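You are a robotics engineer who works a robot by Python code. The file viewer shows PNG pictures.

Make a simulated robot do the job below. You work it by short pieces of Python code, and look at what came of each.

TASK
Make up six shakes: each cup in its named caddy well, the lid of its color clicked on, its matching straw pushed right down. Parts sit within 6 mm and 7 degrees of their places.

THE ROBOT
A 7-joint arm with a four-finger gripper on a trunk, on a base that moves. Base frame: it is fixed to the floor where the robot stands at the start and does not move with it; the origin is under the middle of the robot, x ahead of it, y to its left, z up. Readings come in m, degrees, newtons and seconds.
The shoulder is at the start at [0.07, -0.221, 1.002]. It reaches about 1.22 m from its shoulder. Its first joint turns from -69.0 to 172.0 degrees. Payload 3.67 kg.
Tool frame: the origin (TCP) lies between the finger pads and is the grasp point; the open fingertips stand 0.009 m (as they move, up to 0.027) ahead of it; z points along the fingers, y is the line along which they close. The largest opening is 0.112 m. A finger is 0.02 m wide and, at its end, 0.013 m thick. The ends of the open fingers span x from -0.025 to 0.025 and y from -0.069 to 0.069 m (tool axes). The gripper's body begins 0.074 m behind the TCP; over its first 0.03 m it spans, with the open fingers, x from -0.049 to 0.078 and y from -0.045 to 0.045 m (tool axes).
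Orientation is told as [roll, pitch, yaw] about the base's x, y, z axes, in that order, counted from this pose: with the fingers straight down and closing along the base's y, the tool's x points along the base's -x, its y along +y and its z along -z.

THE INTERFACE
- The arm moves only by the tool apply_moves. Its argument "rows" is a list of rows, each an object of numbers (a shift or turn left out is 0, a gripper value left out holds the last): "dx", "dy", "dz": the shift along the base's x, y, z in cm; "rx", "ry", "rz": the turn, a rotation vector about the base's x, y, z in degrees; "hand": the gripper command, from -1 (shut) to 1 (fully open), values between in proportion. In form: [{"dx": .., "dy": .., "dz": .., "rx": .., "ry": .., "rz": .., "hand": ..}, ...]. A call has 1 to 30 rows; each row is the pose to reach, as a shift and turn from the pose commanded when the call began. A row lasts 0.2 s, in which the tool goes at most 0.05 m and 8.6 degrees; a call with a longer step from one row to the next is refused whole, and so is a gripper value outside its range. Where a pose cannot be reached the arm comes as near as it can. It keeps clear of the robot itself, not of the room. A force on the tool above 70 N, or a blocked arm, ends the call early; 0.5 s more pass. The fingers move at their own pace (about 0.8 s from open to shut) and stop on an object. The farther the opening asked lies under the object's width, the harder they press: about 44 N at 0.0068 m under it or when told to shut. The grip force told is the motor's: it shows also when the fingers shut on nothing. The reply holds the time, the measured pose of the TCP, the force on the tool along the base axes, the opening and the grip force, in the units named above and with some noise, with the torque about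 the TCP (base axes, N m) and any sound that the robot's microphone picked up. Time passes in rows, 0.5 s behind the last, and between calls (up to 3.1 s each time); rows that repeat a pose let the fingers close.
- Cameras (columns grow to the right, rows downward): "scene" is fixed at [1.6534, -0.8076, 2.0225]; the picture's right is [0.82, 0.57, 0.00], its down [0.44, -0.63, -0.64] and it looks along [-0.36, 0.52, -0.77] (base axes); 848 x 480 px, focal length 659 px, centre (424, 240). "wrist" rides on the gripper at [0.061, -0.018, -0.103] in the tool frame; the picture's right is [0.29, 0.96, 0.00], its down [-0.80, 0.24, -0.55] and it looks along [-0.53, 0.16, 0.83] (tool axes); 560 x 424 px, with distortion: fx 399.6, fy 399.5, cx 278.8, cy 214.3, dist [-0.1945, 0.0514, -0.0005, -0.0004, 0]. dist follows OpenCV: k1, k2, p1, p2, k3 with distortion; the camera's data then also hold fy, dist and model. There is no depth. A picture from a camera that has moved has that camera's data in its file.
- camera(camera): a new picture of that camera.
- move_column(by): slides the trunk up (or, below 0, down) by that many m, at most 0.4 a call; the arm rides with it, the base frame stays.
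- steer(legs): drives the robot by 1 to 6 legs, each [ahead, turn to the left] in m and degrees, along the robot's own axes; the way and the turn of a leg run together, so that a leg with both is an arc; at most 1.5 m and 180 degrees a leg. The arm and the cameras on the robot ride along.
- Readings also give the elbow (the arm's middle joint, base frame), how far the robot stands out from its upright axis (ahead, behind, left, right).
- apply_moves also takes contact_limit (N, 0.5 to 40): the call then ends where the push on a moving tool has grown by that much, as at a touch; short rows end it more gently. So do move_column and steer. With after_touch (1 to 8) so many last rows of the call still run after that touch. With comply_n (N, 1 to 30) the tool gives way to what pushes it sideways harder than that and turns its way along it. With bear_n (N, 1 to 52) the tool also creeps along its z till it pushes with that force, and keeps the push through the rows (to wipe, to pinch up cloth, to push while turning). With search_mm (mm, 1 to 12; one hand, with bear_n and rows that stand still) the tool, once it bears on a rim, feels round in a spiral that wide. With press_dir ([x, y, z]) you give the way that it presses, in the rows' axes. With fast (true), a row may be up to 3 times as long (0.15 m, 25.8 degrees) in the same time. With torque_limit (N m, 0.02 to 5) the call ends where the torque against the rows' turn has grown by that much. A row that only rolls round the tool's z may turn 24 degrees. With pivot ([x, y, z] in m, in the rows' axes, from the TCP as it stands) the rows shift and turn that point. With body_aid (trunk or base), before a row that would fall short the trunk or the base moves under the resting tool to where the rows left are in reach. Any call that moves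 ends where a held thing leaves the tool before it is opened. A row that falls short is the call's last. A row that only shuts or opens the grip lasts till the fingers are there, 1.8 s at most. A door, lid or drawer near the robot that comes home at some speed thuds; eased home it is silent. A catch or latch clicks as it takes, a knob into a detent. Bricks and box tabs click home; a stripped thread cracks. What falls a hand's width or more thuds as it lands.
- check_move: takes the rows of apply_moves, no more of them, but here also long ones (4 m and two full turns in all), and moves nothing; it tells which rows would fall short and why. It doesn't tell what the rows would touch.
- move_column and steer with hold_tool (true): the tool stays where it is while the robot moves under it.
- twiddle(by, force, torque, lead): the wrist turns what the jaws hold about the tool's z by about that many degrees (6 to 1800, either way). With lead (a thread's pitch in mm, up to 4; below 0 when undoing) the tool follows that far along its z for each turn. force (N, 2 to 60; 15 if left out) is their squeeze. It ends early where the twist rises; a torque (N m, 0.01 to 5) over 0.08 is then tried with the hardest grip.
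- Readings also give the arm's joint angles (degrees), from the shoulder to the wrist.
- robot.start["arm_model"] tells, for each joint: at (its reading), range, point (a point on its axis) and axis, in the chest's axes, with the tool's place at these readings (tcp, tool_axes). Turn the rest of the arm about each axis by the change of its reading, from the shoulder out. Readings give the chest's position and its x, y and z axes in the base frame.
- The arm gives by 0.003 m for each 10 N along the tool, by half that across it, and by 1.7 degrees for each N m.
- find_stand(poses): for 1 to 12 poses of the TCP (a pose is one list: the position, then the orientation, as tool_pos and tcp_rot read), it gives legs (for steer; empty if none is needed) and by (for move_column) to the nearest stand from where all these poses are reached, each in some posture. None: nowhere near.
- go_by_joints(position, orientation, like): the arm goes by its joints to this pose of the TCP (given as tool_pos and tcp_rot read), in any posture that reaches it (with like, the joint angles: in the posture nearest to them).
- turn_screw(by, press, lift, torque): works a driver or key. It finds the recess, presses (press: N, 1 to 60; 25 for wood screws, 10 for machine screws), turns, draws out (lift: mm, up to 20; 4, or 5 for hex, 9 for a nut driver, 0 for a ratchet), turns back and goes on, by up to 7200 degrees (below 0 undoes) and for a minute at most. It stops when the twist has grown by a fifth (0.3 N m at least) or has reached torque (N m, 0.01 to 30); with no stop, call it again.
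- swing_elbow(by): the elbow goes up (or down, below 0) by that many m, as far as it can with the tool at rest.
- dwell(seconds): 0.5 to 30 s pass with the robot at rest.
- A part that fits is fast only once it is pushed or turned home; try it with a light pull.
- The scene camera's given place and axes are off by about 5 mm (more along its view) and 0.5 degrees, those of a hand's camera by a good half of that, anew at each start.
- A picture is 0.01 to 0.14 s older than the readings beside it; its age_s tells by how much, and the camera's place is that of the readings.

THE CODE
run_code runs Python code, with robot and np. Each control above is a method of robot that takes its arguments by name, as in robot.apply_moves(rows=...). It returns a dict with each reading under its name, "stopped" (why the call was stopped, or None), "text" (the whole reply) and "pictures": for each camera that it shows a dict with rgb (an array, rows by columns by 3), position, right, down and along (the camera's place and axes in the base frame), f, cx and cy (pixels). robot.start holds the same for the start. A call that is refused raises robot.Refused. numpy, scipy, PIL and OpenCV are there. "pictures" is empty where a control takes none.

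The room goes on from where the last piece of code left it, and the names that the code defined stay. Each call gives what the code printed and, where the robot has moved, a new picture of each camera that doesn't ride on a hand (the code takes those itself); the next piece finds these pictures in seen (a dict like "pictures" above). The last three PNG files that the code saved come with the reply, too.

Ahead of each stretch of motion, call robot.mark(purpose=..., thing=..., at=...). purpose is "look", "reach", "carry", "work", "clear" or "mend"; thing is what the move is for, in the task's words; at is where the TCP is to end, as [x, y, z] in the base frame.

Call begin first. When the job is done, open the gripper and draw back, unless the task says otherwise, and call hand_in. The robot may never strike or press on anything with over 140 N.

Request:
begin()

```text
The code runs in /workdir/runs/start0.
t: 0.0
tool_pos: [0.6984, -0.226, 1.1406]
tcp_rot: [0.0, 0.0, 0.0]
wrist_force: [0.5, 0.7, -0.6]
torque: [0.03, -0.01, 0.0]
width: 0.1122
grasp_force: 0.0
joint angles: [165.5, 2.6, 2.0, 95.9, -3.2, -69.6, 2.5]
elbow: [0.236, -0.2451, 1.4953]
trunk travel left (down, up): [-0.45, 0.39]
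robot x, y, heading: [-0.0016, 0.001, -0.1]
stands out: [0.747, 0.28, 0.3, 0.304]
chest position: [0.0001, 0.0002, 1.0017]
chest axes: [[1.0, 0.0, -0.0001], [0.0, 1.0, 0.0003], [0.0001, -0.0003, 1.0]]
at 0 s; pictures: scene
```

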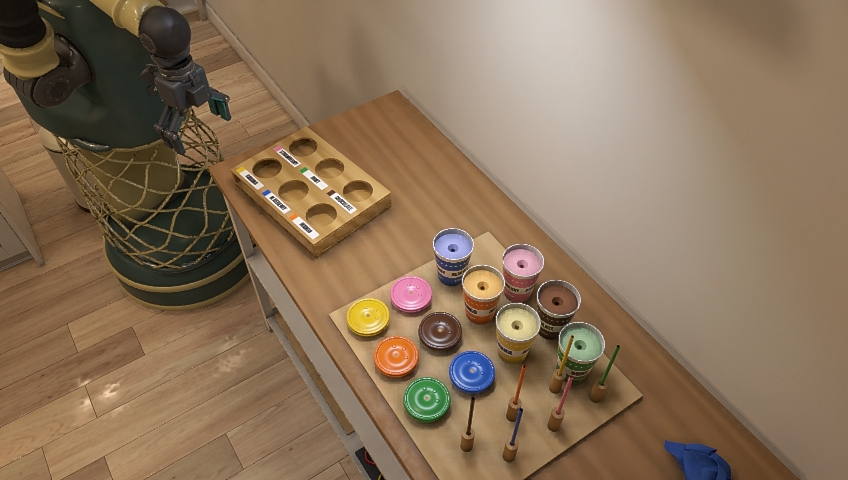

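```python
import numpy as np, cv2
from PIL import Image
print(robot.start.keys())
print(robot.start['arm_model'])
r=robot.camera(camera='scene'); sc=r['pictures']['scene']
print({k:v for k,v in sc.items() if k!='rgb'})
r=robot.camera(camera='wrist'); w=r['pictures']['wrist']
print({k:v for k,v in w.items() if k!='rgb'})
Image.fromarray(w['rgb']).resize((1120,848),Image.LANCZOS).save('w0.png')
im=Image.fromarray(sc['rgb'])
im.crop((220,110,410,270)).resize((1140,960),Image.LANCZOS).save('s1.png')
im.crop((320,210,660,480)).resize((1360,1080),Image.LANCZOS).save('s2.png')
```

```text
dict_keys(['stopped', 'text', 't', 'tool_pos', 'tcp_rot', 'wrist_force', 'torque', 'width', 'grasp_force', 'joint angles', 'elbow', 'trunk travel left (down, up)', 'robot x, y, heading', 'stands out', 'chest position', 'chest axes', 'pictures', 'arm_model'])
{'at': [165.45, 2.57, 2.04, 95.94, -3.21, -69.62, 2.45], 'range': [[-66.0, 170.0], [-23.0, 147.0], [-147.0, 147.0], [2.0, 144.0], [-164.0, 164.0], [-115.0, 115.0], [-172.0, 172.0]], 'point': [[0.0699, -0.1359, 0.0001], [0.0699, -0.2212, 0.0002], [0.109, -0.2282, 0.151], [0.2356, -0.2431, 0.4939], [0.3923, -0.2384, 0.4747], [0.698, -0.2254, 0.3611], [0.698, -0.2254, 0.3061]], 'axis': [[0.0, -1.0, 0.0003], [0.968, -0.0001, -0.251], [0.2508, -0.0446, 0.967], [-0.0232, 0.9984, 0.0521], [0.9366, 0.04, -0.348], [0.0427, -0.9991, 0.0003], [0.0002, -0.0003, -1.0]], 'slides': [False, False, False, False, False, False, False], 'tcp': [0.698, -0.2255, 0.1396], 'tool_axes': [[-1.0, 0.0, -0.0002], [0.0, 1.0, -0.0003], [0.0002, -0.0003, -1.0]]}
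{'position': array([ 1.6534, -0.8076,  2.0225]), 'right': array([0.8233, 0.5676, 0.    ]), 'down': array([ 0.4377, -0.6349, -0.6366]), 'along': array([-0.3614,  0.5241, -0.7712]), 'f': 659.4, 'cx': 424.0, 'cy': 240.0, 'age_s': 0.108}
{'position': array([ 0.6356, -0.2435,  1.2442]), 'right': array([-2.883e-01,  9.575e-01,  2.000e-04]), 'down': array([0.796 , 0.2396, 0.5559]), 'along': array([ 0.5323,  0.1604, -0.8313]), 'f': 399.6, 'cx': 278.8, 'cy': 214.3, 'fy': 399.5, 'dist': array([-0.1945,  0.0514, -0.0005, -0.0004,  0.    ]), 'model': 'radial', 'age_s': 0.027}
at 0 s; pictures: w0.png, s1.png, s2.png
```

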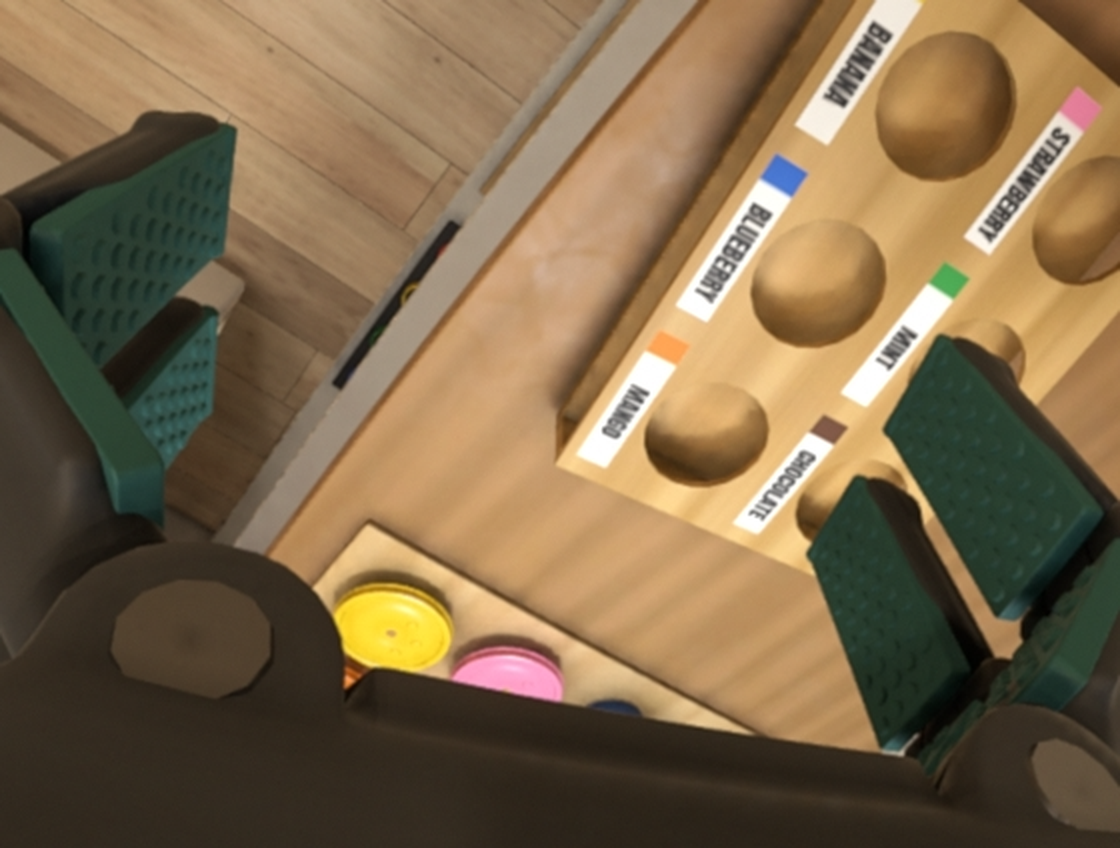

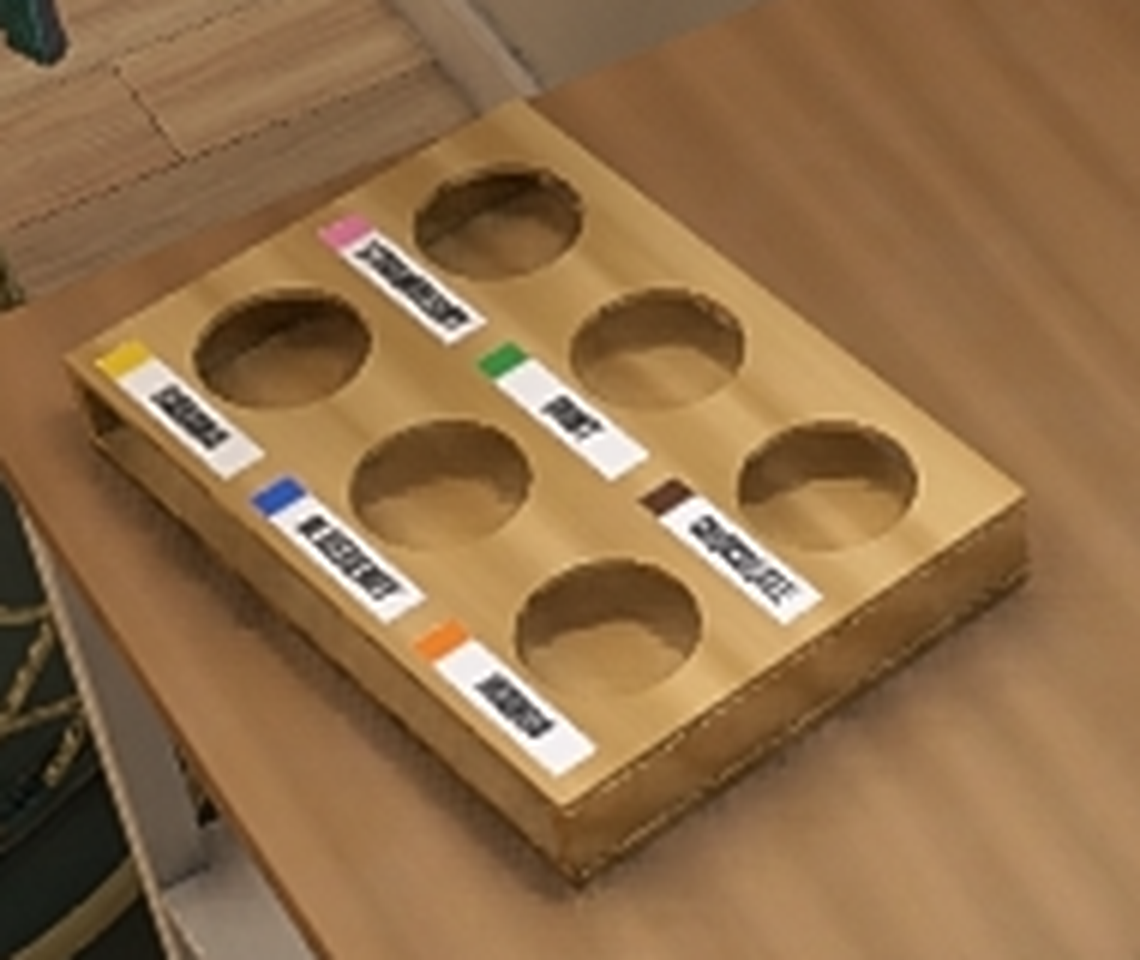

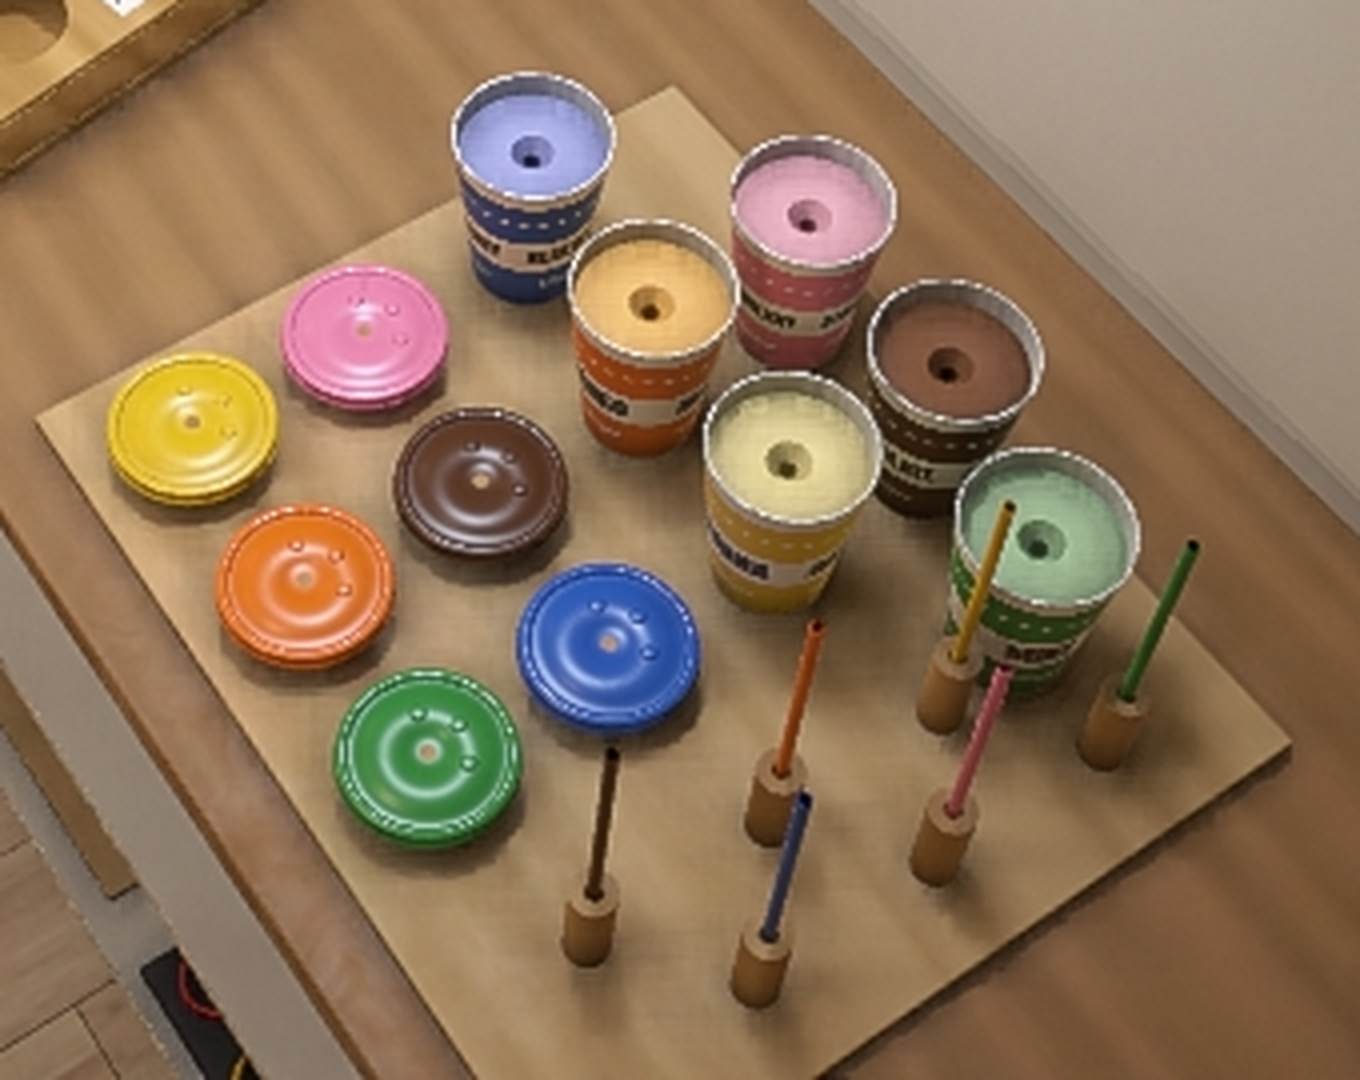

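```python
from scipy.spatial.transform import Rotation as Rot
from scipy.optimize import least_squares
from PIL import ImageDraw
def grab(cam,n=6):
    ps=[robot.camera(camera=cam)['pictures'][cam] for _ in range(n)]
    p=dict(ps[-1]); p['rgb']=np.mean([q['rgb'].astype(float) for q in ps],0).round().astype(np.uint8)
    for k in ('position','right','down','along'): p[k]=np.mean([q[k] for q in ps],0)
    return p
def Rm(c):
    R=np.array([c['right'],c['down'],c['along']],float); U,_,V=np.linalg.svd(R); return U@V
def Km(c): return np.array([[c['f'],0,c['cx']],[0,c.get('fy',c['f']),c['cy']],[0,0,1.]])
def proj(c,P):
    P=np.atleast_2d(np.array(P,float)); q=(P-c['position'])@Rm(c).T
    x=q[:,0]/q[:,2]; y=q[:,1]/q[:,2]
    if 'dist' in c:
        k1,k2,p1,p2,k3=c['dist']; r2=x*x+y*y; s=1+k1*r2+k2*r2**2+k3*r2**3
        x,y=x*s+2*p1*x*y+p2*(r2+2*x*x), y*s+p1*(r2+2*y*y)+2*p2*x*y
    return np.c_[c['f']*x+c['cx'],c.get('fy',c['f'])*y+c['cy']]
def ray(c,uv):
    uv=np.atleast_2d(np.array(uv,float))
    n=cv2.undistortPointsIter(uv.reshape(-1,1,2),Km(c),np.array(c.get('dist',np.zeros(5)),float),None,None,(3,50,1e-9)).reshape(-1,2)
    d=np.c_[n,np.ones(len(n))]@Rm(c); return d/np.linalg.norm(d,axis=1,keepdims=True)
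def onz(c,uv,z):
    d=ray(c,uv); return c['position']+d*((z-c['position'][2])/d[:,2])[:,None]
def tri(obs):
    A=np.zeros((3,3));b=np.zeros(3)
    for c,uv in obs:
        d=ray(c,uv)[0]; M=np.eye(3)-np.outer(d,d); A+=M;b+=M@c['position']
    P=np.linalg.solve(A,b)
    return P,[ (proj(c,P)[0]-uv).round(1) for c,uv in obs]
def crop(c,box,s,name,pts=None):
    im=Image.fromarray(c['rgb']).crop(box).resize((int((box[2]-box[0])*s),int((box[3]-box[1])*s)),Image.BICUBIC)
    if pts is not None:
        d=ImageDraw.Draw(im)
        for u,v in pts:
            x=(u+.5-box[0])*s;y=(v+.5-box[1])*s; d.ellipse((x-1,y-1,x+1,y+1),fill=(255,0,0))
    im.save(name)
S0=grab('scene',12); W0=grab('wrist',8)
s1=lambda x,y:np.array([220+x/6-.5,110+y/6-.5]); s2=lambda x,y:np.array([320+x/4-.5,210+y/4-.5]); w2=lambda x,y:np.array([x/2-.5,y/2-.5])
for n,a,b in [('blue',s1(277,496),w2(784,175)),('orange',s1(441,640),w2(668,347)),('green',s1(503,361),w2(949,280)),('brown',s1(665,496),w2(828,430)),('pink',s1(344,232),w2(1081,107)),('corner',s1(562,808),w2(556,463)),('board',s2(36,416),w2(369,522)),('ylid',s2(192,421),w2(391,633))]:
    print(n,tri([(S0,a),(W0,b)]))
crop(S0,(420,215,630,410),6,'s1.png'); crop(S0,(330,260,510,440),6,'s2.png');crop(S0,(440,320,640,480),6,'s3.png')
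```

```text
blue (array([ 0.70511046, -0.1087316 ,  0.85904876]), [array([ 0.7, -0.7]), array([-1.9, -1.4])])
orange (array([ 0.8123419 , -0.12982732,  0.85899715]), [array([ 0.6, -0.6]), array([-1.6, -1.2])])
green (array([0.72766526, 0.00294068, 0.85842359]), [array([ 0.5, -0.8]), array([-1.9, -1.1])])
brown (array([ 0.83491261, -0.01971152,  0.86029145]), [array([ 0.6, -0.9]), array([-1.9, -1.2])])
pink (array([0.6194457 , 0.0232513 , 0.85949531]), [array([ 0.4, -0.8]), array([-2.2, -1.1])])
corner (array([ 0.90599728, -0.16591658,  0.85667031]), [array([ 0.9, -0.8]), array([-1.8, -1.4])])
board (array([ 1.03071045, -0.26951965,  0.80718285]), [array([ 0.9, -0.7]), array([-1.4, -1. ])])
ylid (array([ 1.11427027, -0.23541548,  0.8325238 ]), [array([ 0.9, -0.9]), array([-1.4, -1. ])])
at 0 s; pictures: s1.png, s2.png, s3.png
```

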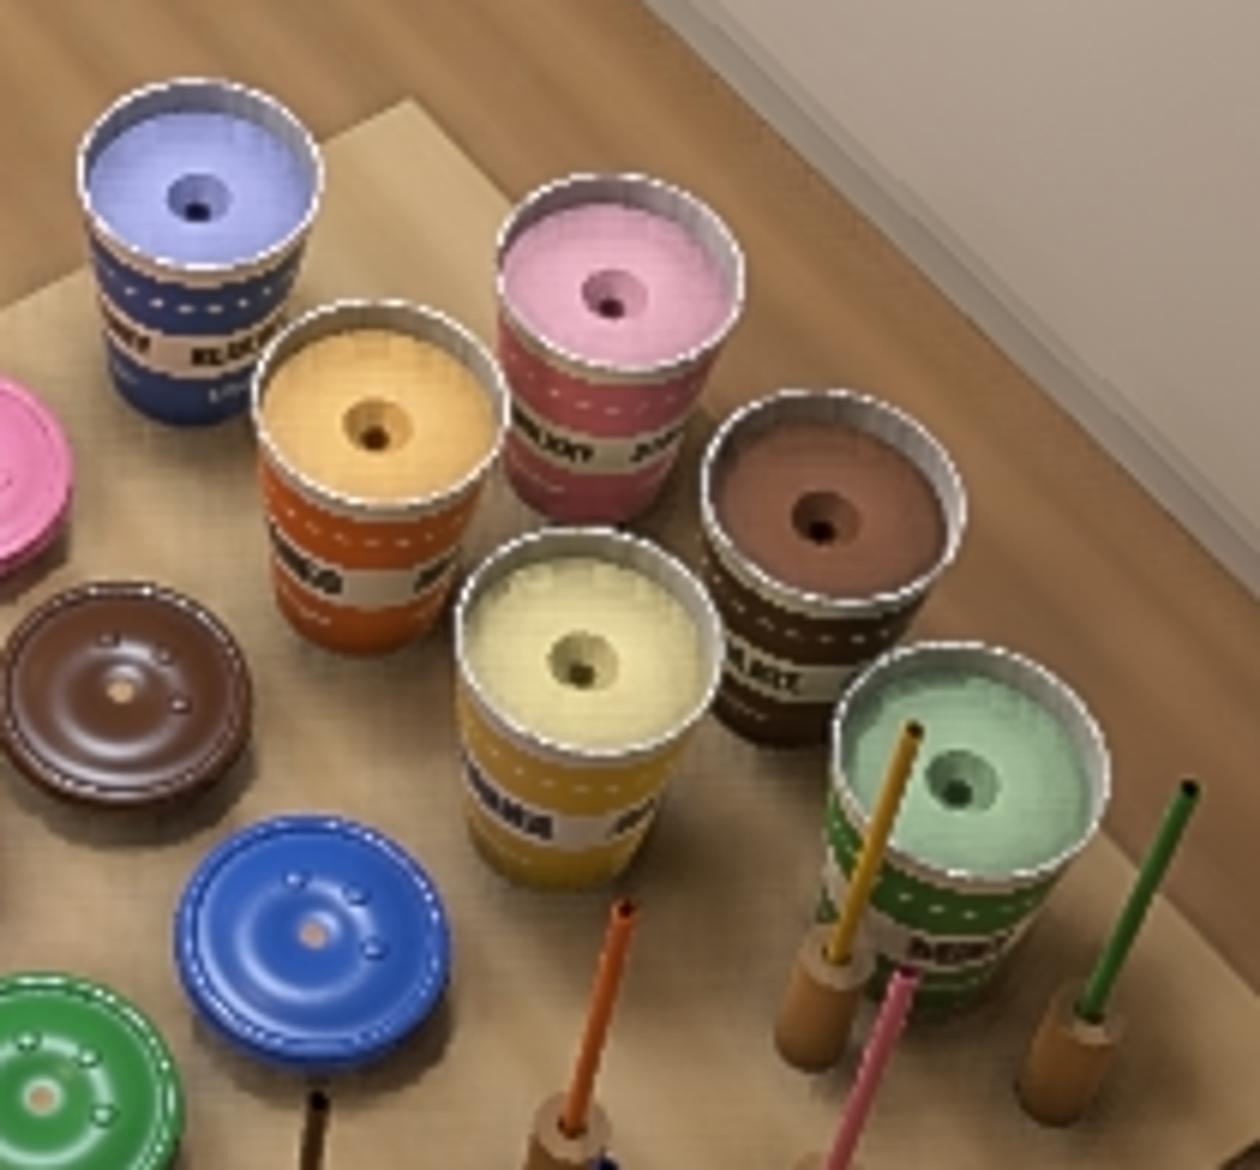

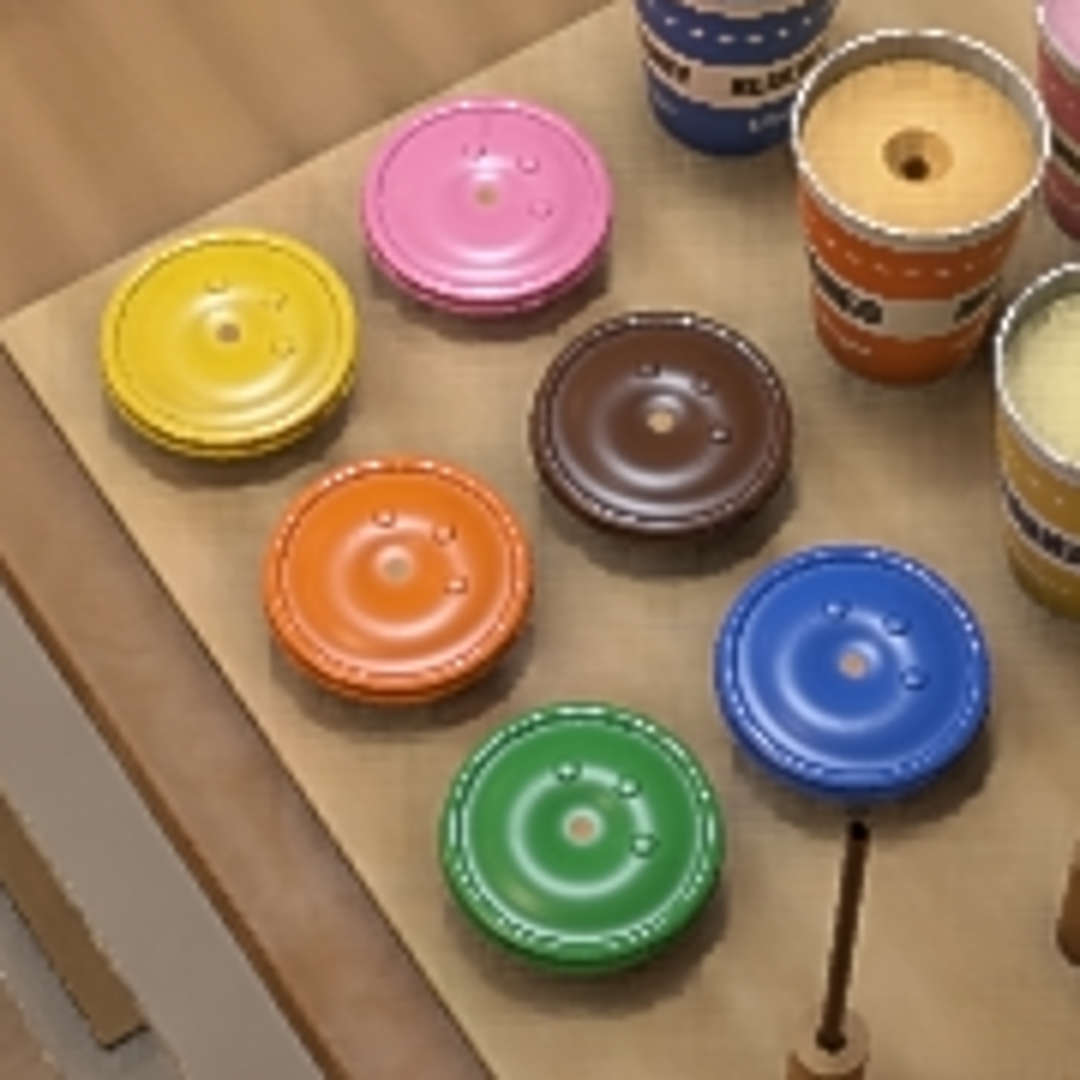

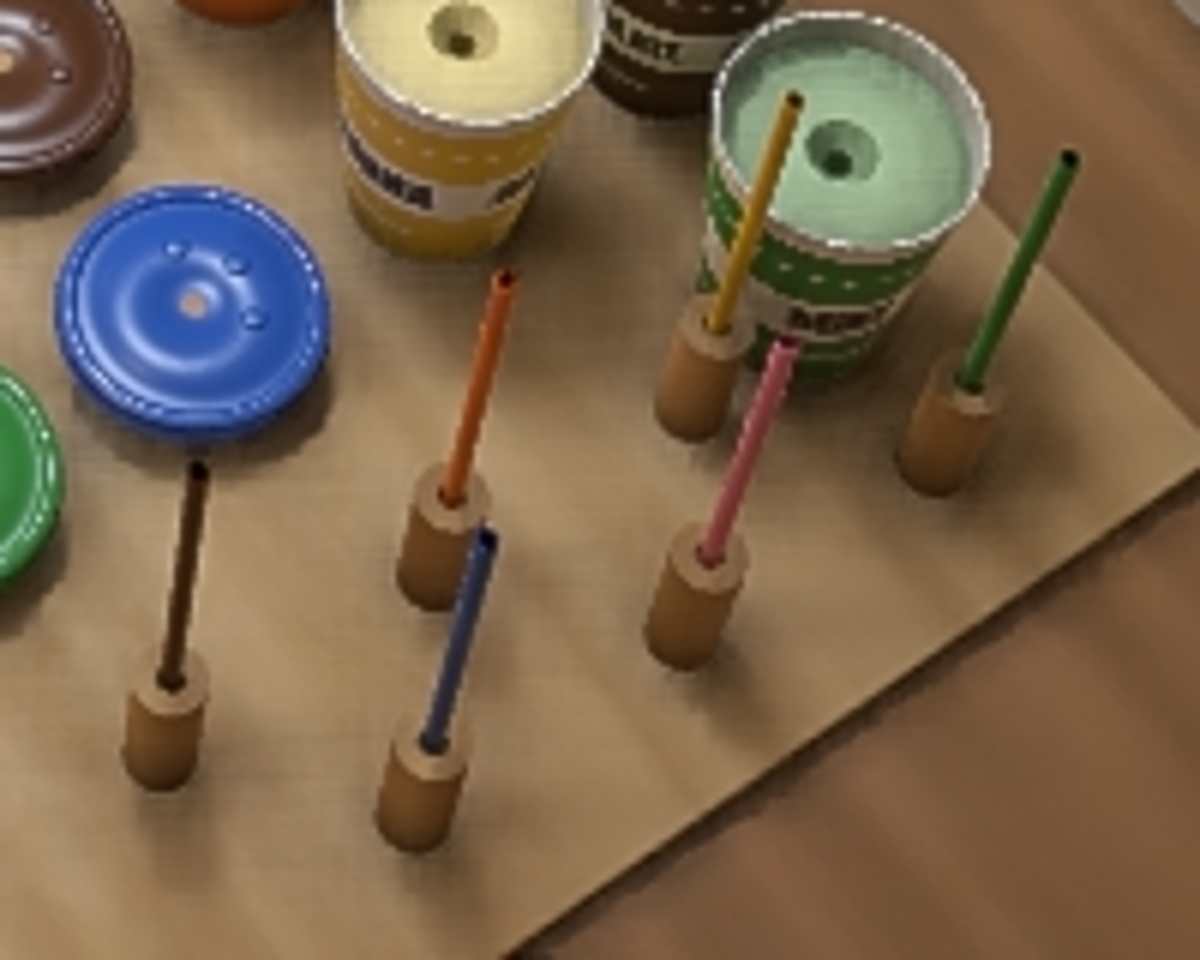

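```python
np.set_printoptions(precision=4,suppress=True,linewidth=150)
c1=lambda x,y:np.array([420+x/6-.5,215+y/6-.5]); c2=lambda x,y:np.array([330+x/6-.5,260+y/6-.5]); c3=lambda x,y:np.array([440+x/6-.5,320+y/6-.5])
def circ(P):
    A=np.c_[2*P[:,:2],np.ones(len(P))]; s=np.linalg.lstsq(A,(P[:,:2]**2).sum(1),rcond=None)[0]
    return s[:2],np.sqrt(s[2]+s[0]**2+s[1]**2)
zb=0.807
for n,pts in dict(orange=[(277,600),(300,635),(355,655),(410,642),(440,612)],yellow=[(470,830),(500,872),(555,890),(615,875),(645,845)],blue=[(112,380),(140,412),(185,427),(235,414)]).items():
    print(n,circ(onz(S0,[c1(*p) for p in pts],zb)))
rims=dict(blue=[(78,172),(200,76),(325,172),(200,274)],orange=[(251,402),(380,297),(511,405),(380,513)],pink=[(496,268),(615,171),(747,277),(625,377)],yellow=[(454,635),(585,524),(726,645),(595,760)],brown=[(699,490),(825,388),(967,505),(840,610)],green=[(831,755),(962,640),(1111,770),(980,885)])
for z in (0.91,0.92,0.93):
    print(z,{n:np.r_[circ(onz(S0,[c1(*p) for p in pts],z))] for n,pts in rims.items()})
lidc=dict(yellow=(229,333),pink=(487,195),brown=(660,421),orange=(397,569),blue=(853,664),green=(581,828))
for n,p in lidc.items(): print('lid',n,onz(S0,c2(*p),0.83)[0])
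print(circ(onz(S0,[c2(*p) for p in [(440,835),(581,701),(724,835),(581,962)]],0.826)))
st=dict(brown=[(160,757),(171,684),(198,470)],blue=[(414,818),(434,745),(487,541)],orange=[(434,577),(452,500),(506,277)],pink=[(681,636),(710,559),(789,343)],yellow=[(690,408),(717,329),(795,100)],green=[(933,462),(969,386),(1070,158)])
for n,p in st.items():
    b=onz(S0,c3(*p[0]),zb)[0]; o=[]
    for q in p[1:]:
        d=ray(S0,c3(*q))[0]; t=np.dot(b[:2]-S0['position'][:2],d[:2])/np.dot(d[:2],d[:2]); o.append(S0['position']+t*d)
    print('straw',n,b,o)
wl=dict(yellow=(283,348),blue=(441,486),orange=(608,627),pink=(498,222),green=(658,349),brown=(828,486))
for n,p in wl.items(): print('well',n,onz(S0,s1(*p),0.859)[0])
print('well r',circ(onz(S0,[s1(*p) for p in [(515,635),(610,558),(703,620),(605,697)]],0.859)))
print('table',onz(S0,[(209,167),(398,90),(411,479),(797,479)],0.80))
print('board',onz(S0,[s2(36,416),s2(673,86),s2(1291,743)],zb))
print('caddy',onz(S0,[s1(65,357),s1(524,98),s1(1026,494),s1(562,808)],.859))
print('wall foot',onz(S0,[(212,18),(305,124)],0.0))
```

```text
orange (array([ 1.2991, -0.0803]), np.float64(0.03137021727514732))
yellow (array([ 1.4056, -0.1214]), np.float64(0.032518080095834456))
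blue (array([ 1.1931, -0.0324]), np.float64(0.02974262644263142))
0.91 {'blue': array([ 1.1896, -0.0233,  0.0456]), 'orange': array([ 1.2968, -0.0743,  0.0456]), 'pink': array([1.3373, 0.0233, 0.0455]), 'yellow': array([ 1.404 , -0.1176,  0.0455]), 'brown': array([ 1.4438, -0.0207,  0.0455]), 'green': array([ 1.528 , -0.0878,  0.0454])}
0.92 {'blue': array([ 1.1938, -0.0304,  0.0452]), 'orange': array([ 1.3   , -0.0809,  0.0452]), 'pink': array([1.3402, 0.0159, 0.0451]), 'yellow': array([ 1.4062, -0.1238,  0.0451]), 'brown': array([ 1.4457, -0.0278,  0.0451]), 'green': array([ 1.5292, -0.0943,  0.045 ])}
0.93 {'blue': array([ 1.1979, -0.0374,  0.0448]), 'orange': array([ 1.3032, -0.0875,  0.0448]), 'pink': array([1.343 , 0.0084, 0.0447]), 'yellow': array([ 1.4085, -0.1301,  0.0446]), 'brown': array([ 1.4476, -0.0349,  0.0447]), 'green': array([ 1.5303, -0.1008,  0.0446])}
lid yellow [ 1.1135 -0.2373  0.83  ]
lid pink [ 1.1547 -0.136   0.83  ]
lid brown [ 1.2607 -0.1804  0.83  ]
lid orange [ 1.2194 -0.2805  0.83  ]
lid blue [ 1.3669 -0.2228  0.83  ]
lid green [ 1.3254 -0.3239  0.83  ]
(array([ 1.3247, -0.3223]), np.float64(0.046392118782637846))
straw brown [ 1.4376 -0.3534  0.807 ] [array([ 1.4381, -0.3531,  0.8636]), array([ 1.4381, -0.3531,  1.0084])]
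straw blue [ 1.5137 -0.3249  0.807 ] [array([ 1.514 , -0.3248,  0.8647]), array([ 1.5141, -0.3247,  1.0056])]
straw orange [ 1.4789 -0.2513  0.807 ] [array([ 1.4788, -0.2513,  0.8633]), array([ 1.479 , -0.2513,  1.0072])]
straw pink [ 1.5547 -0.2236  0.807 ] [array([ 1.5551, -0.2236,  0.8646]), array([ 1.5554, -0.2235,  1.0062])]
straw yellow [ 1.5197 -0.1498  0.807 ] [array([ 1.52  , -0.1497,  0.8626]), array([ 1.5207, -0.1496,  1.0053])]
straw green [ 1.5954 -0.1215  0.807 ] [array([ 1.5961, -0.1214,  0.8617]), array([ 1.5962, -0.1214,  1.0051])]
well yellow [ 0.6479 -0.0468  0.859 ]
well blue [ 0.7562 -0.0693  0.859 ]
well orange [ 0.8621 -0.0897  0.859 ]
well pink [0.6706 0.0631 0.859 ]
well green [0.7778 0.042  0.859 ]
well brown [0.8858 0.02   0.859 ]
well r (array([ 0.8622, -0.0892]), np.float64(0.03684693775413492))
table [[ 0.47   -0.0934  0.8   ]
 [ 0.6904  0.4535  0.8   ]
 [ 1.3862 -0.4625  0.8   ]
 [ 1.9743 -0.0571  0.8   ]]
board [[ 1.0301 -0.2719  0.807 ]
 [ 1.1947  0.1292  0.807 ]
 [ 1.6721 -0.0653  0.807 ]]
caddy [[ 0.5765 -0.1026  0.859 ]
 [ 0.6263  0.131   0.859 ]
 [ 0.9547  0.062   0.859 ]
 [ 0.9075 -0.1702  0.859 ]]
wall foot [[-1.1558  1.2096  0.    ]
 [-0.1475  0.8289  0.    ]]
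at 0 s; pictures: none, as the robot has not moved
```

```python
print('floor',onz(S0,[(0,479),(0,270),(43,264),(0,400),(200,479),(350,479),(270,330),(170,309),(104,250)],0.0))
th=np.radians(-22.1); U=np.array([np.cos(th),np.sin(th)]); V=np.array([-np.sin(th),np.cos(th)]); O=np.array([0.47,-0.0934])
def uv(p): p=np.array(p)[...,:2]-O; return np.stack([p@U,p@V],-1)
print(uv(onz(S0,[(0,479),(0,270),(43,264),(0,400),(200,479),(350,479),(270,330)],0.0)), uv([0,0]))
# top view of floor
xs=np.arange(-1.0,2.0,0.003); ys=np.arange(1.0,-1.6,-0.003); X,Y=np.meshgrid(xs,ys)
m=proj(S0,np.c_[X.ravel(),Y.ravel(),0*X.ravel()]).astype(np.float32).reshape(*X.shape,2)
im=cv2.remap(S0['rgb'],m[...,0],m[...,1],cv2.INTER_LINEAR)
f=lambda p:(int((p[0]+1)/.003),int((1-p[1])/.003))
cv2.polylines(im,[np.array([f(O),f(O+1.6*U),f(O+1.6*U+.59*V),f(O+.59*V)])],True,(255,0,0),2); cv2.circle(im,f((0,0)),100,(0,255,255),2)
Image.fromarray(im).save('top.png')
def toolR(rpy): return Rot.from_euler('xyz',rpy,degrees=True).as_matrix()@np.diag([-1,1,-1.])
pts=[]
for sy in (-1,1):
  for x in (-.025,-.005,.005,.025):
    for z in np.linspace(-.03,.009,14): pts.append(np.array(robot.start['tool_pos'])+toolR([0,0,0])@np.array([x,sy*.056,z]))
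crop(W0,(0,0,560,424),2,'w0.png',proj(W0,pts))
for yaw in (30,68,110):
  print(yaw,robot.find_stand(poses=[[.648,-.047,.92,0,0,yaw],[.67,.063,1.15,0,0,yaw],[1.596,-.121,1.15,0,0,yaw],[1.596,-.121,.98,0,0,yaw],[1.34,.016,.9,0,0,yaw],[1.11,-.237,.82,0,0,yaw],[1.325,-.324,.82,0,0,yaw]])['text'])
```

```text
floor [[ 0.1755 -0.9509  0.    ]
 [-0.5478 -0.4784  0.    ]
 [-0.4373 -0.367   0.    ]
 [-0.0608 -0.7965  0.    ]
 [ 0.6796 -0.6034  0.    ]
 [ 1.0577 -0.3427  0.    ]
 [ 0.4892 -0.089   0.    ]
 [ 0.126  -0.2306  0.    ]
 [-0.3003 -0.1885  0.    ]]
[[ 0.0498 -0.9053]
 [-0.7982 -0.7396]
 [-0.7377 -0.5949]
 [-0.2273 -0.8512]
 [ 0.3861 -0.3937]
 [ 0.6383 -0.0099]
 [ 0.0162  0.0113]] [-0.4706 -0.0903]
30 legs: [[0.0, -37.9], [0.8551, 0.0], [0.0, 97.9]]
by: 0.1
68 legs: [[0.0, -37.9], [0.8551, 0.0], [0.0, 97.9]]
by: 0.2
110 legs: [[0.0, -35.0], [0.9155, 0.0], [0.0, 95.0]]
by: 0.2
at 0 s; pictures: scene, top.png, w0.png
```

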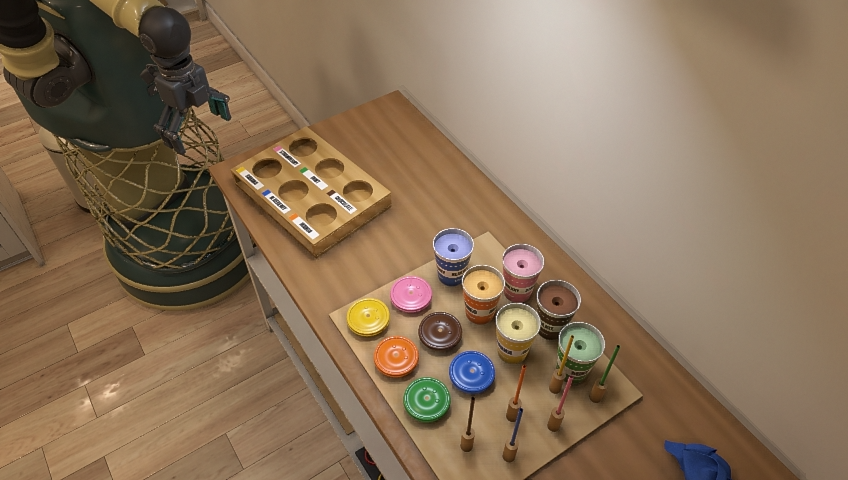

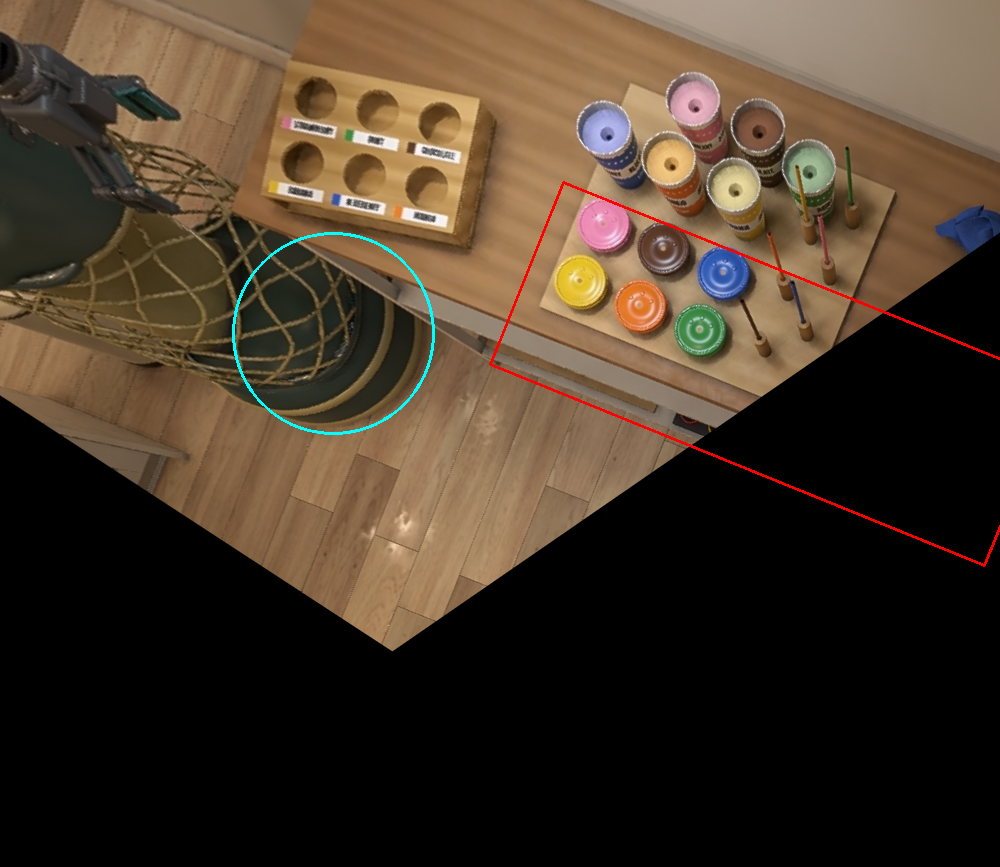

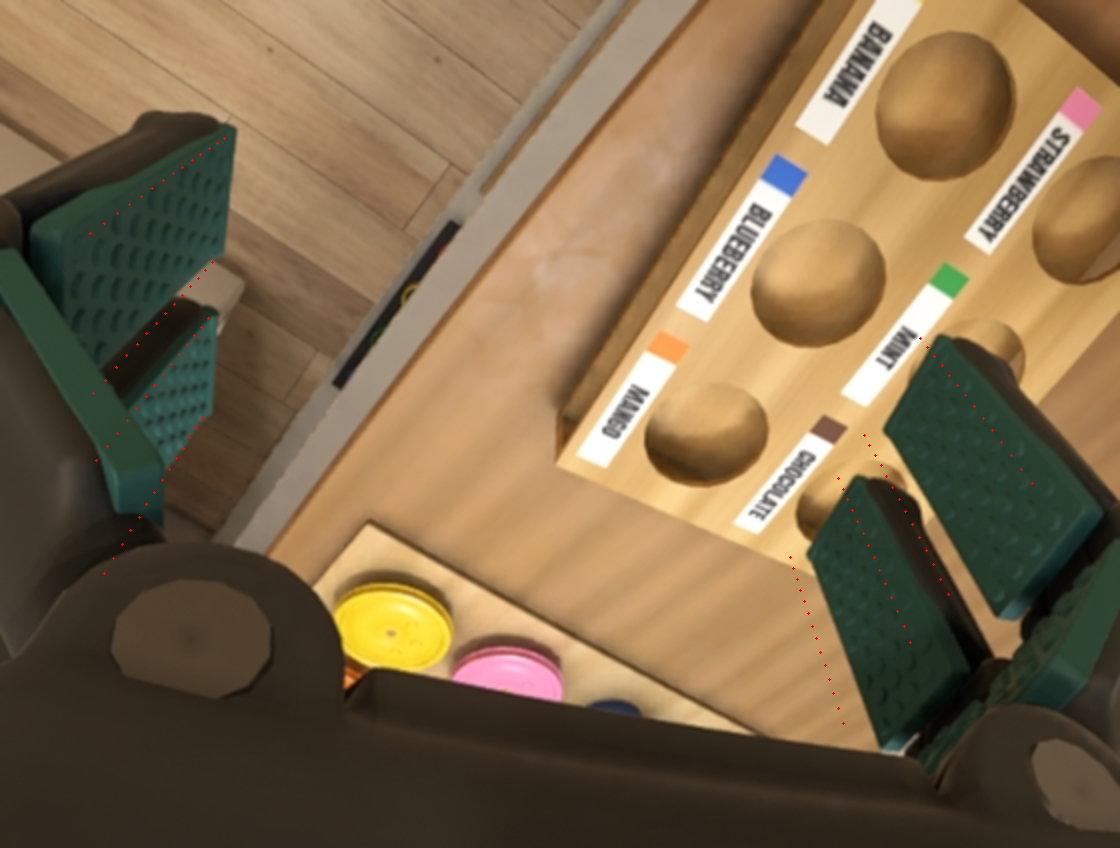

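```python
AM=robot.start['arm_model']
def fk(q):
    T=np.eye(4); pts=[]
    for i in range(7):
        p=np.array(AM['point'][i]);a=np.array(AM['axis'][i]);a=a/np.linalg.norm(a)
        pts.append((T@np.r_[p,1])[:3])
        R=Rot.from_rotvec(a*np.radians(q[i]-AM['at'][i])).as_matrix(); M=np.eye(4);M[:3,:3]=R;M[:3,3]=p-R@p; T=T@M
    return (T@np.r_[AM['tcp'],1])[:3],T[:3,:3]@np.array(AM['tool_axes']).T,pts
lo,hi=np.array(AM['range']).T
def ik(p,rpy,stand,q0):
    Rb=Rot.from_euler('z',stand[2],degrees=True).as_matrix(); pc=Rb.T@(np.array(p)-[stand[0],stand[1],stand[3]]); Rc=Rb.T@toolR(rpy)
    def f(q):
        P,R,_=fk(q); return np.r_[(P-pc)*100,Rot.from_matrix(R@Rc.T).as_rotvec()*30,(q-q0)*0.001]
    s=least_squares(f,np.clip(q0,lo+1,hi-1),bounds=(lo,hi)); return s.x.round(0),round(np.linalg.norm(s.fun[:6]),2)
b=O+0.38*U-0.42*V; print(b)
for h in (1.0,1.2):
  print('chest',h)
  for p in [[.648,-.047,.92],[.67,.063,1.15],[.86,-.09,1.15],[1.596,-.121,1.15],[1.596,-.121,.98],[1.34,.016,.9],[1.11,-.237,.82],[1.11,-.237,1.1],[1.325,-.324,.82]]:
    print(p,[ik(p,[0,0,y],[b[0],b[1],68,h],np.array([140,15,0,95,0,-50,0.])) for y in (28,118)])
def sim(legs,p=np.array([0,0.]),h=0):
    out=[]
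    for d,t in legs:
        for i in range(100):
            h+=t/200; p=p+d/100*np.array([np.cos(np.radians(h)),np.sin(np.radians(h))]); h+=t/200; out.append(np.r_[p,h])
    return np.array(out)
def tabd(p):
    q=uv(p); return np.hypot(np.maximum(-q[:,0],0),np.maximum(-q[:,1],0))
def f(x):
    o=sim([[0,-70],[x[0],x[1]],[x[2],138-x[1]]]); return np.r_[(o[-1,:2]-b),0.001*(x[1]-40)]
s=least_squares(f,[.5,40,.5]); legs=[[0,-70],[s.x[0],s.x[1]],[s.x[2],138-s.x[1]]]; o=sim(legs); print(legs,o[-1],tabd(o).min(), uv(o[::25]))
crop(S0,(120,20,250,170),7,'s1.png')
```

```text
[ 0.6641 -0.6255]
chest 1.0
[0.648, -0.047, 0.92] [(array([163., -23.,  38., 106.,   9., -47.,  77.]), np.float64(0.0)), (array([157., -16.,  43., 106.,  -6., -47.,  -1.]), np.float64(0.0))]
[0.67, 0.063, 1.15] [(array([163., -23.,  28.,  77.,  11., -77.,  71.]), np.float64(0.0)), (array([158., -16.,  38.,  77.,  -1., -76.,  -9.]), np.float64(0.0))]
[0.86, -0.09, 1.15] [(array([170.,   5.,  33., 105., -10., -69.,  75.]), np.float64(0.0)), (array([170.,   5.,  33., 105., -10., -69., -14.]), np.float64(0.0))]
[1.596, -0.121, 1.15] [(array([140.,  24., -17.,  46.,  -6., -89.,  11.]), np.float64(0.0)), (array([142.,  30.,  -3.,  46., -21., -91., -72.]), np.float64(0.0))]
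[1.596, -0.121, 0.98] [(array([138.,  24., -19.,  62.,  -4., -71.,  11.]), np.float64(0.0)), (array([140.,  34.,  -3.,  62., -24., -73., -69.]), np.float64(0.0))]
[1.34, 0.016, 0.9] [(array([138.,   6., -12.,  82.,   4., -56.,  25.]), np.float64(0.0)), (array([139.,  20.,   6.,  82., -22., -58., -47.]), np.float64(0.0))]
[1.11, -0.237, 0.82] [(array([157.,  -3.,  -8., 134.,  14., -24.,  20.]), np.float64(0.0)), (array([158.,  14.,   1., 134., -31., -27., -27.]), np.float64(0.0))]
[1.11, -0.237, 1.1] [(array([170., -23., -27., 117.,  27., -70.,   3.]), np.float64(3.33)), (array([170.,  46.,  33., 120., -44., -82.,  -6.]), np.float64(0.0))]
[1.325, -0.324, 0.82] [(array([156.,  13., -29., 124.,   3., -29.,   6.]), np.float64(0.0)), (array([164.,  30., -20., 124., -38., -35., -47.]), np.float64(0.0))]
chest 1.2
[0.648, -0.047, 0.92] [(array([140., -23.,  39., 108., -21., -30., 102.]), np.float64(0.0)), (array([140., -23.,  39., 108., -21., -30.,  12.]), np.float64(0.0))]
[0.67, 0.063, 1.15] [(array([154., -23.,  32.,  90.,   4., -56.,  77.]), np.float64(0.0)), (array([150., -19.,  37.,  90.,  -5., -56.,  -6.]), np.float64(0.0))]
[0.86, -0.09, 1.15] [(array([169., -20.,  17., 118.,  21., -48.,  46.]), np.float64(0.0)), (array([160.,  -0.,  30., 118., -13., -46., -12.]), np.float64(0.0))]
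[1.596, -0.121, 1.15] [(array([136.,  25., -19.,  63.,  -4., -68.,  11.]), np.float64(0.0)), (array([139.,  34.,  -3.,  63., -24., -71., -68.]), np.float64(0.0))]
[1.596, -0.121, 0.98] [(array([127.,  27., -17.,  67.,  -2., -55.,  10.]), np.float64(0.0)), (array([129.,  37.,  -1.,  67., -25., -58., -67.]), np.float64(0.0))]
[1.34, 0.016, 0.9] [(array([124.,   7., -10.,  83.,   7., -41.,  23.]), np.float64(0.0)), (array([124.,  20.,   6.,  83., -24., -43., -46.]), np.float64(0.0))]
[1.11, -0.237, 0.82] [(array([132.,   4.,  -4., 130.,  17.,  -1.,  17.]), np.float64(0.0)), (array([132.,   5.,  -4., 131., -28.,  -2., -28.]), np.float64(0.0))]
[1.11, -0.237, 1.1] [(array([166.,  -5.,  -9., 132.,  12., -35.,  22.]), np.float64(0.0)), (array([167.,  17.,   3., 132., -29., -39., -28.]), np.float64(0.0))]
[1.325, -0.324, 0.82] [(array([135.,  23., -22., 121.,   4., -10.,   5.]), np.float64(0.0)), (array([138.,  30., -18., 121., -43., -13., -42.]), np.float64(0.0))]
[[0, -70], [np.float64(0.8829055711561747), np.float64(40.0)], [np.float64(0.12943197595966352), np.float64(98.0)]] [ 0.6641 -0.6255 68.    ] 0.37434112696327587 [[-0.4706 -0.0903]
 [-0.4706 -0.0903]
 [-0.4706 -0.0903]
 [-0.4706 -0.0903]
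 [-0.4647 -0.0968]
 [-0.3021 -0.2457]
 [-0.1162 -0.3642]
 [ 0.0875 -0.4486]
 [ 0.2952 -0.4953]
 [ 0.3272 -0.4923]
 [ 0.355  -0.4763]
 [ 0.3738 -0.4502]]
at 0 s; pictures: s1.png
```

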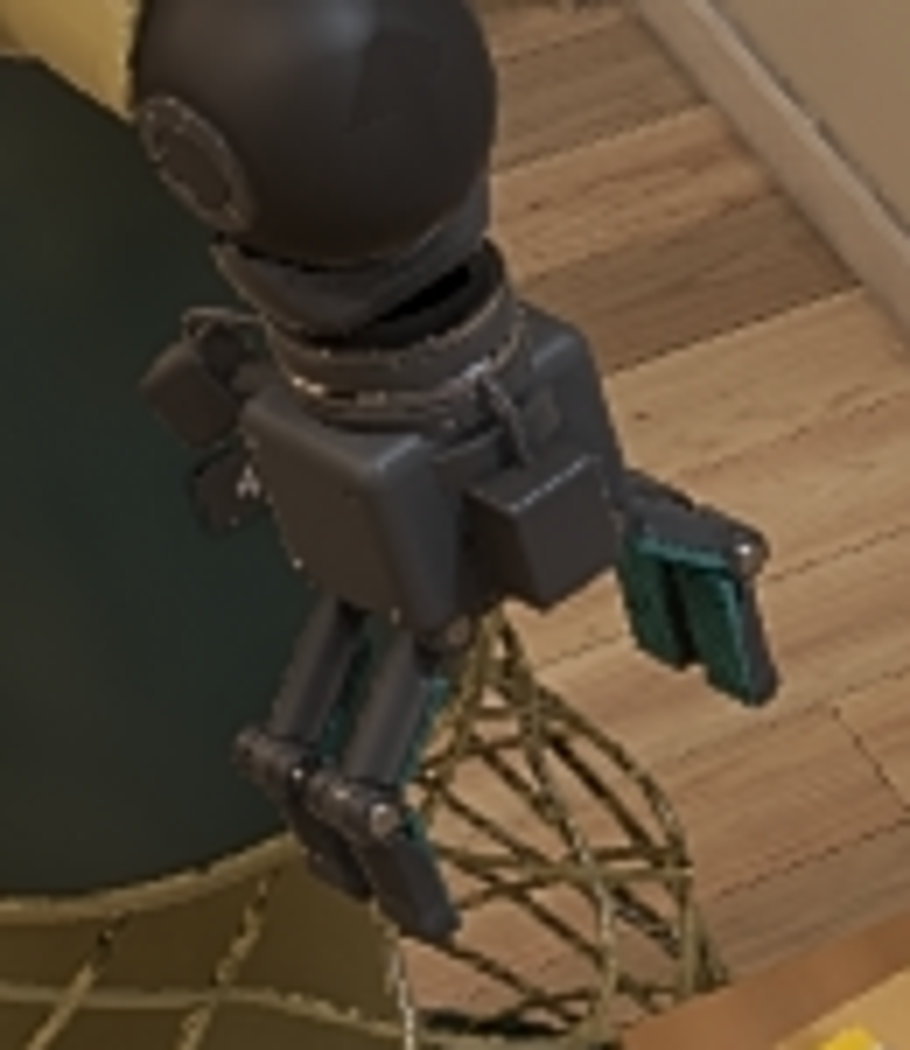

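```python
b=O+0.35*U-0.42*V
def f(x):
    o=sim([[0,-75],[x[0],x[1]],[x[2],143-x[1]]]); return np.r_[(o[-1,:2]-b),0.001*(x[1]-48)]
s=least_squares(f,[.5,40,.5]); legs=[[0,-75],[float(s.x[0]),float(s.x[1])],[float(s.x[2]),float(143-s.x[1])]]; o=sim(legs); print(legs,o[-1],tabd(o).min())
Rb=Rot.from_euler('z',68,degrees=True).as_matrix()
robot.mark(purpose='reach',thing='cups',at=list(map(float,np.r_[b,0]+Rb@np.array([.698,-.226,1.24]))))
r=robot.move_column(by=0.1); print(r['text'])
r=robot.steer(legs=legs); print(r['text'])
W1=grab('wrist',4); crop(W1,(0,0,560,424),2,'w0.png')
```

```text
[[0, -75], [0.8667662313657796, 48.0], [0.12797821356048467, 95.0]] [ 0.6363 -0.6142 68.    ] 0.3937808516779738
t: 1.8
tool_pos: [0.698, -0.2264, 1.2414]
tcp_rot: [0.0, 0.1, 0.0]
wrist_force: [0.1, -0.4, 0.4]
torque: [0.02, 0.01, 0.03]
width: 0.1122
grasp_force: 0.2
joint angles: [165.4, 2.6, 2.0, 96.0, -3.2, -69.6, 2.4]
elbow: [0.2335, -0.2451, 1.5971]
trunk travel left (down, up): [-0.55, 0.29]
robot x, y, heading: [-0.0016, 0.001, -0.1]
stands out: [0.747, 0.28, 0.3, 0.305]
chest position: [-0.0004, -0.0008, 1.1025]
chest axes: [[1.0, 0.0, -0.0003], [0.0, 1.0, 0.0004], [0.0003, -0.0004, 1.0]]
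t: 13.8
tool_pos: [1.1199, -0.052, 1.2418]
tcp_rot: [-0.1, -0.1, 66.6]
wrist_force: [0.6, 0.3, 0.0]
torque: [-0.01, 0.01, -0.04]
width: 0.1122
grasp_force: 0.1
joint angles: [165.4, 2.6, 2.0, 96.0, -3.2, -69.6, 2.4]
elbow: [0.9537, -0.4793, 1.5925]
trunk travel left (down, up): [-0.55, 0.29]
robot x, y, heading: [0.633, -0.6036, 66.8]
stands out: [0.748, 0.28, 0.3, 0.304]
chest position: [0.634, -0.603, 1.1023]
chest axes: [[0.3973, 0.9177, -0.0004], [-0.9177, 0.3973, 0.0001], [0.0002, 0.0003, 1.0]]
cut short: leg 2
at 14 s; pictures: scene, w0.png
```

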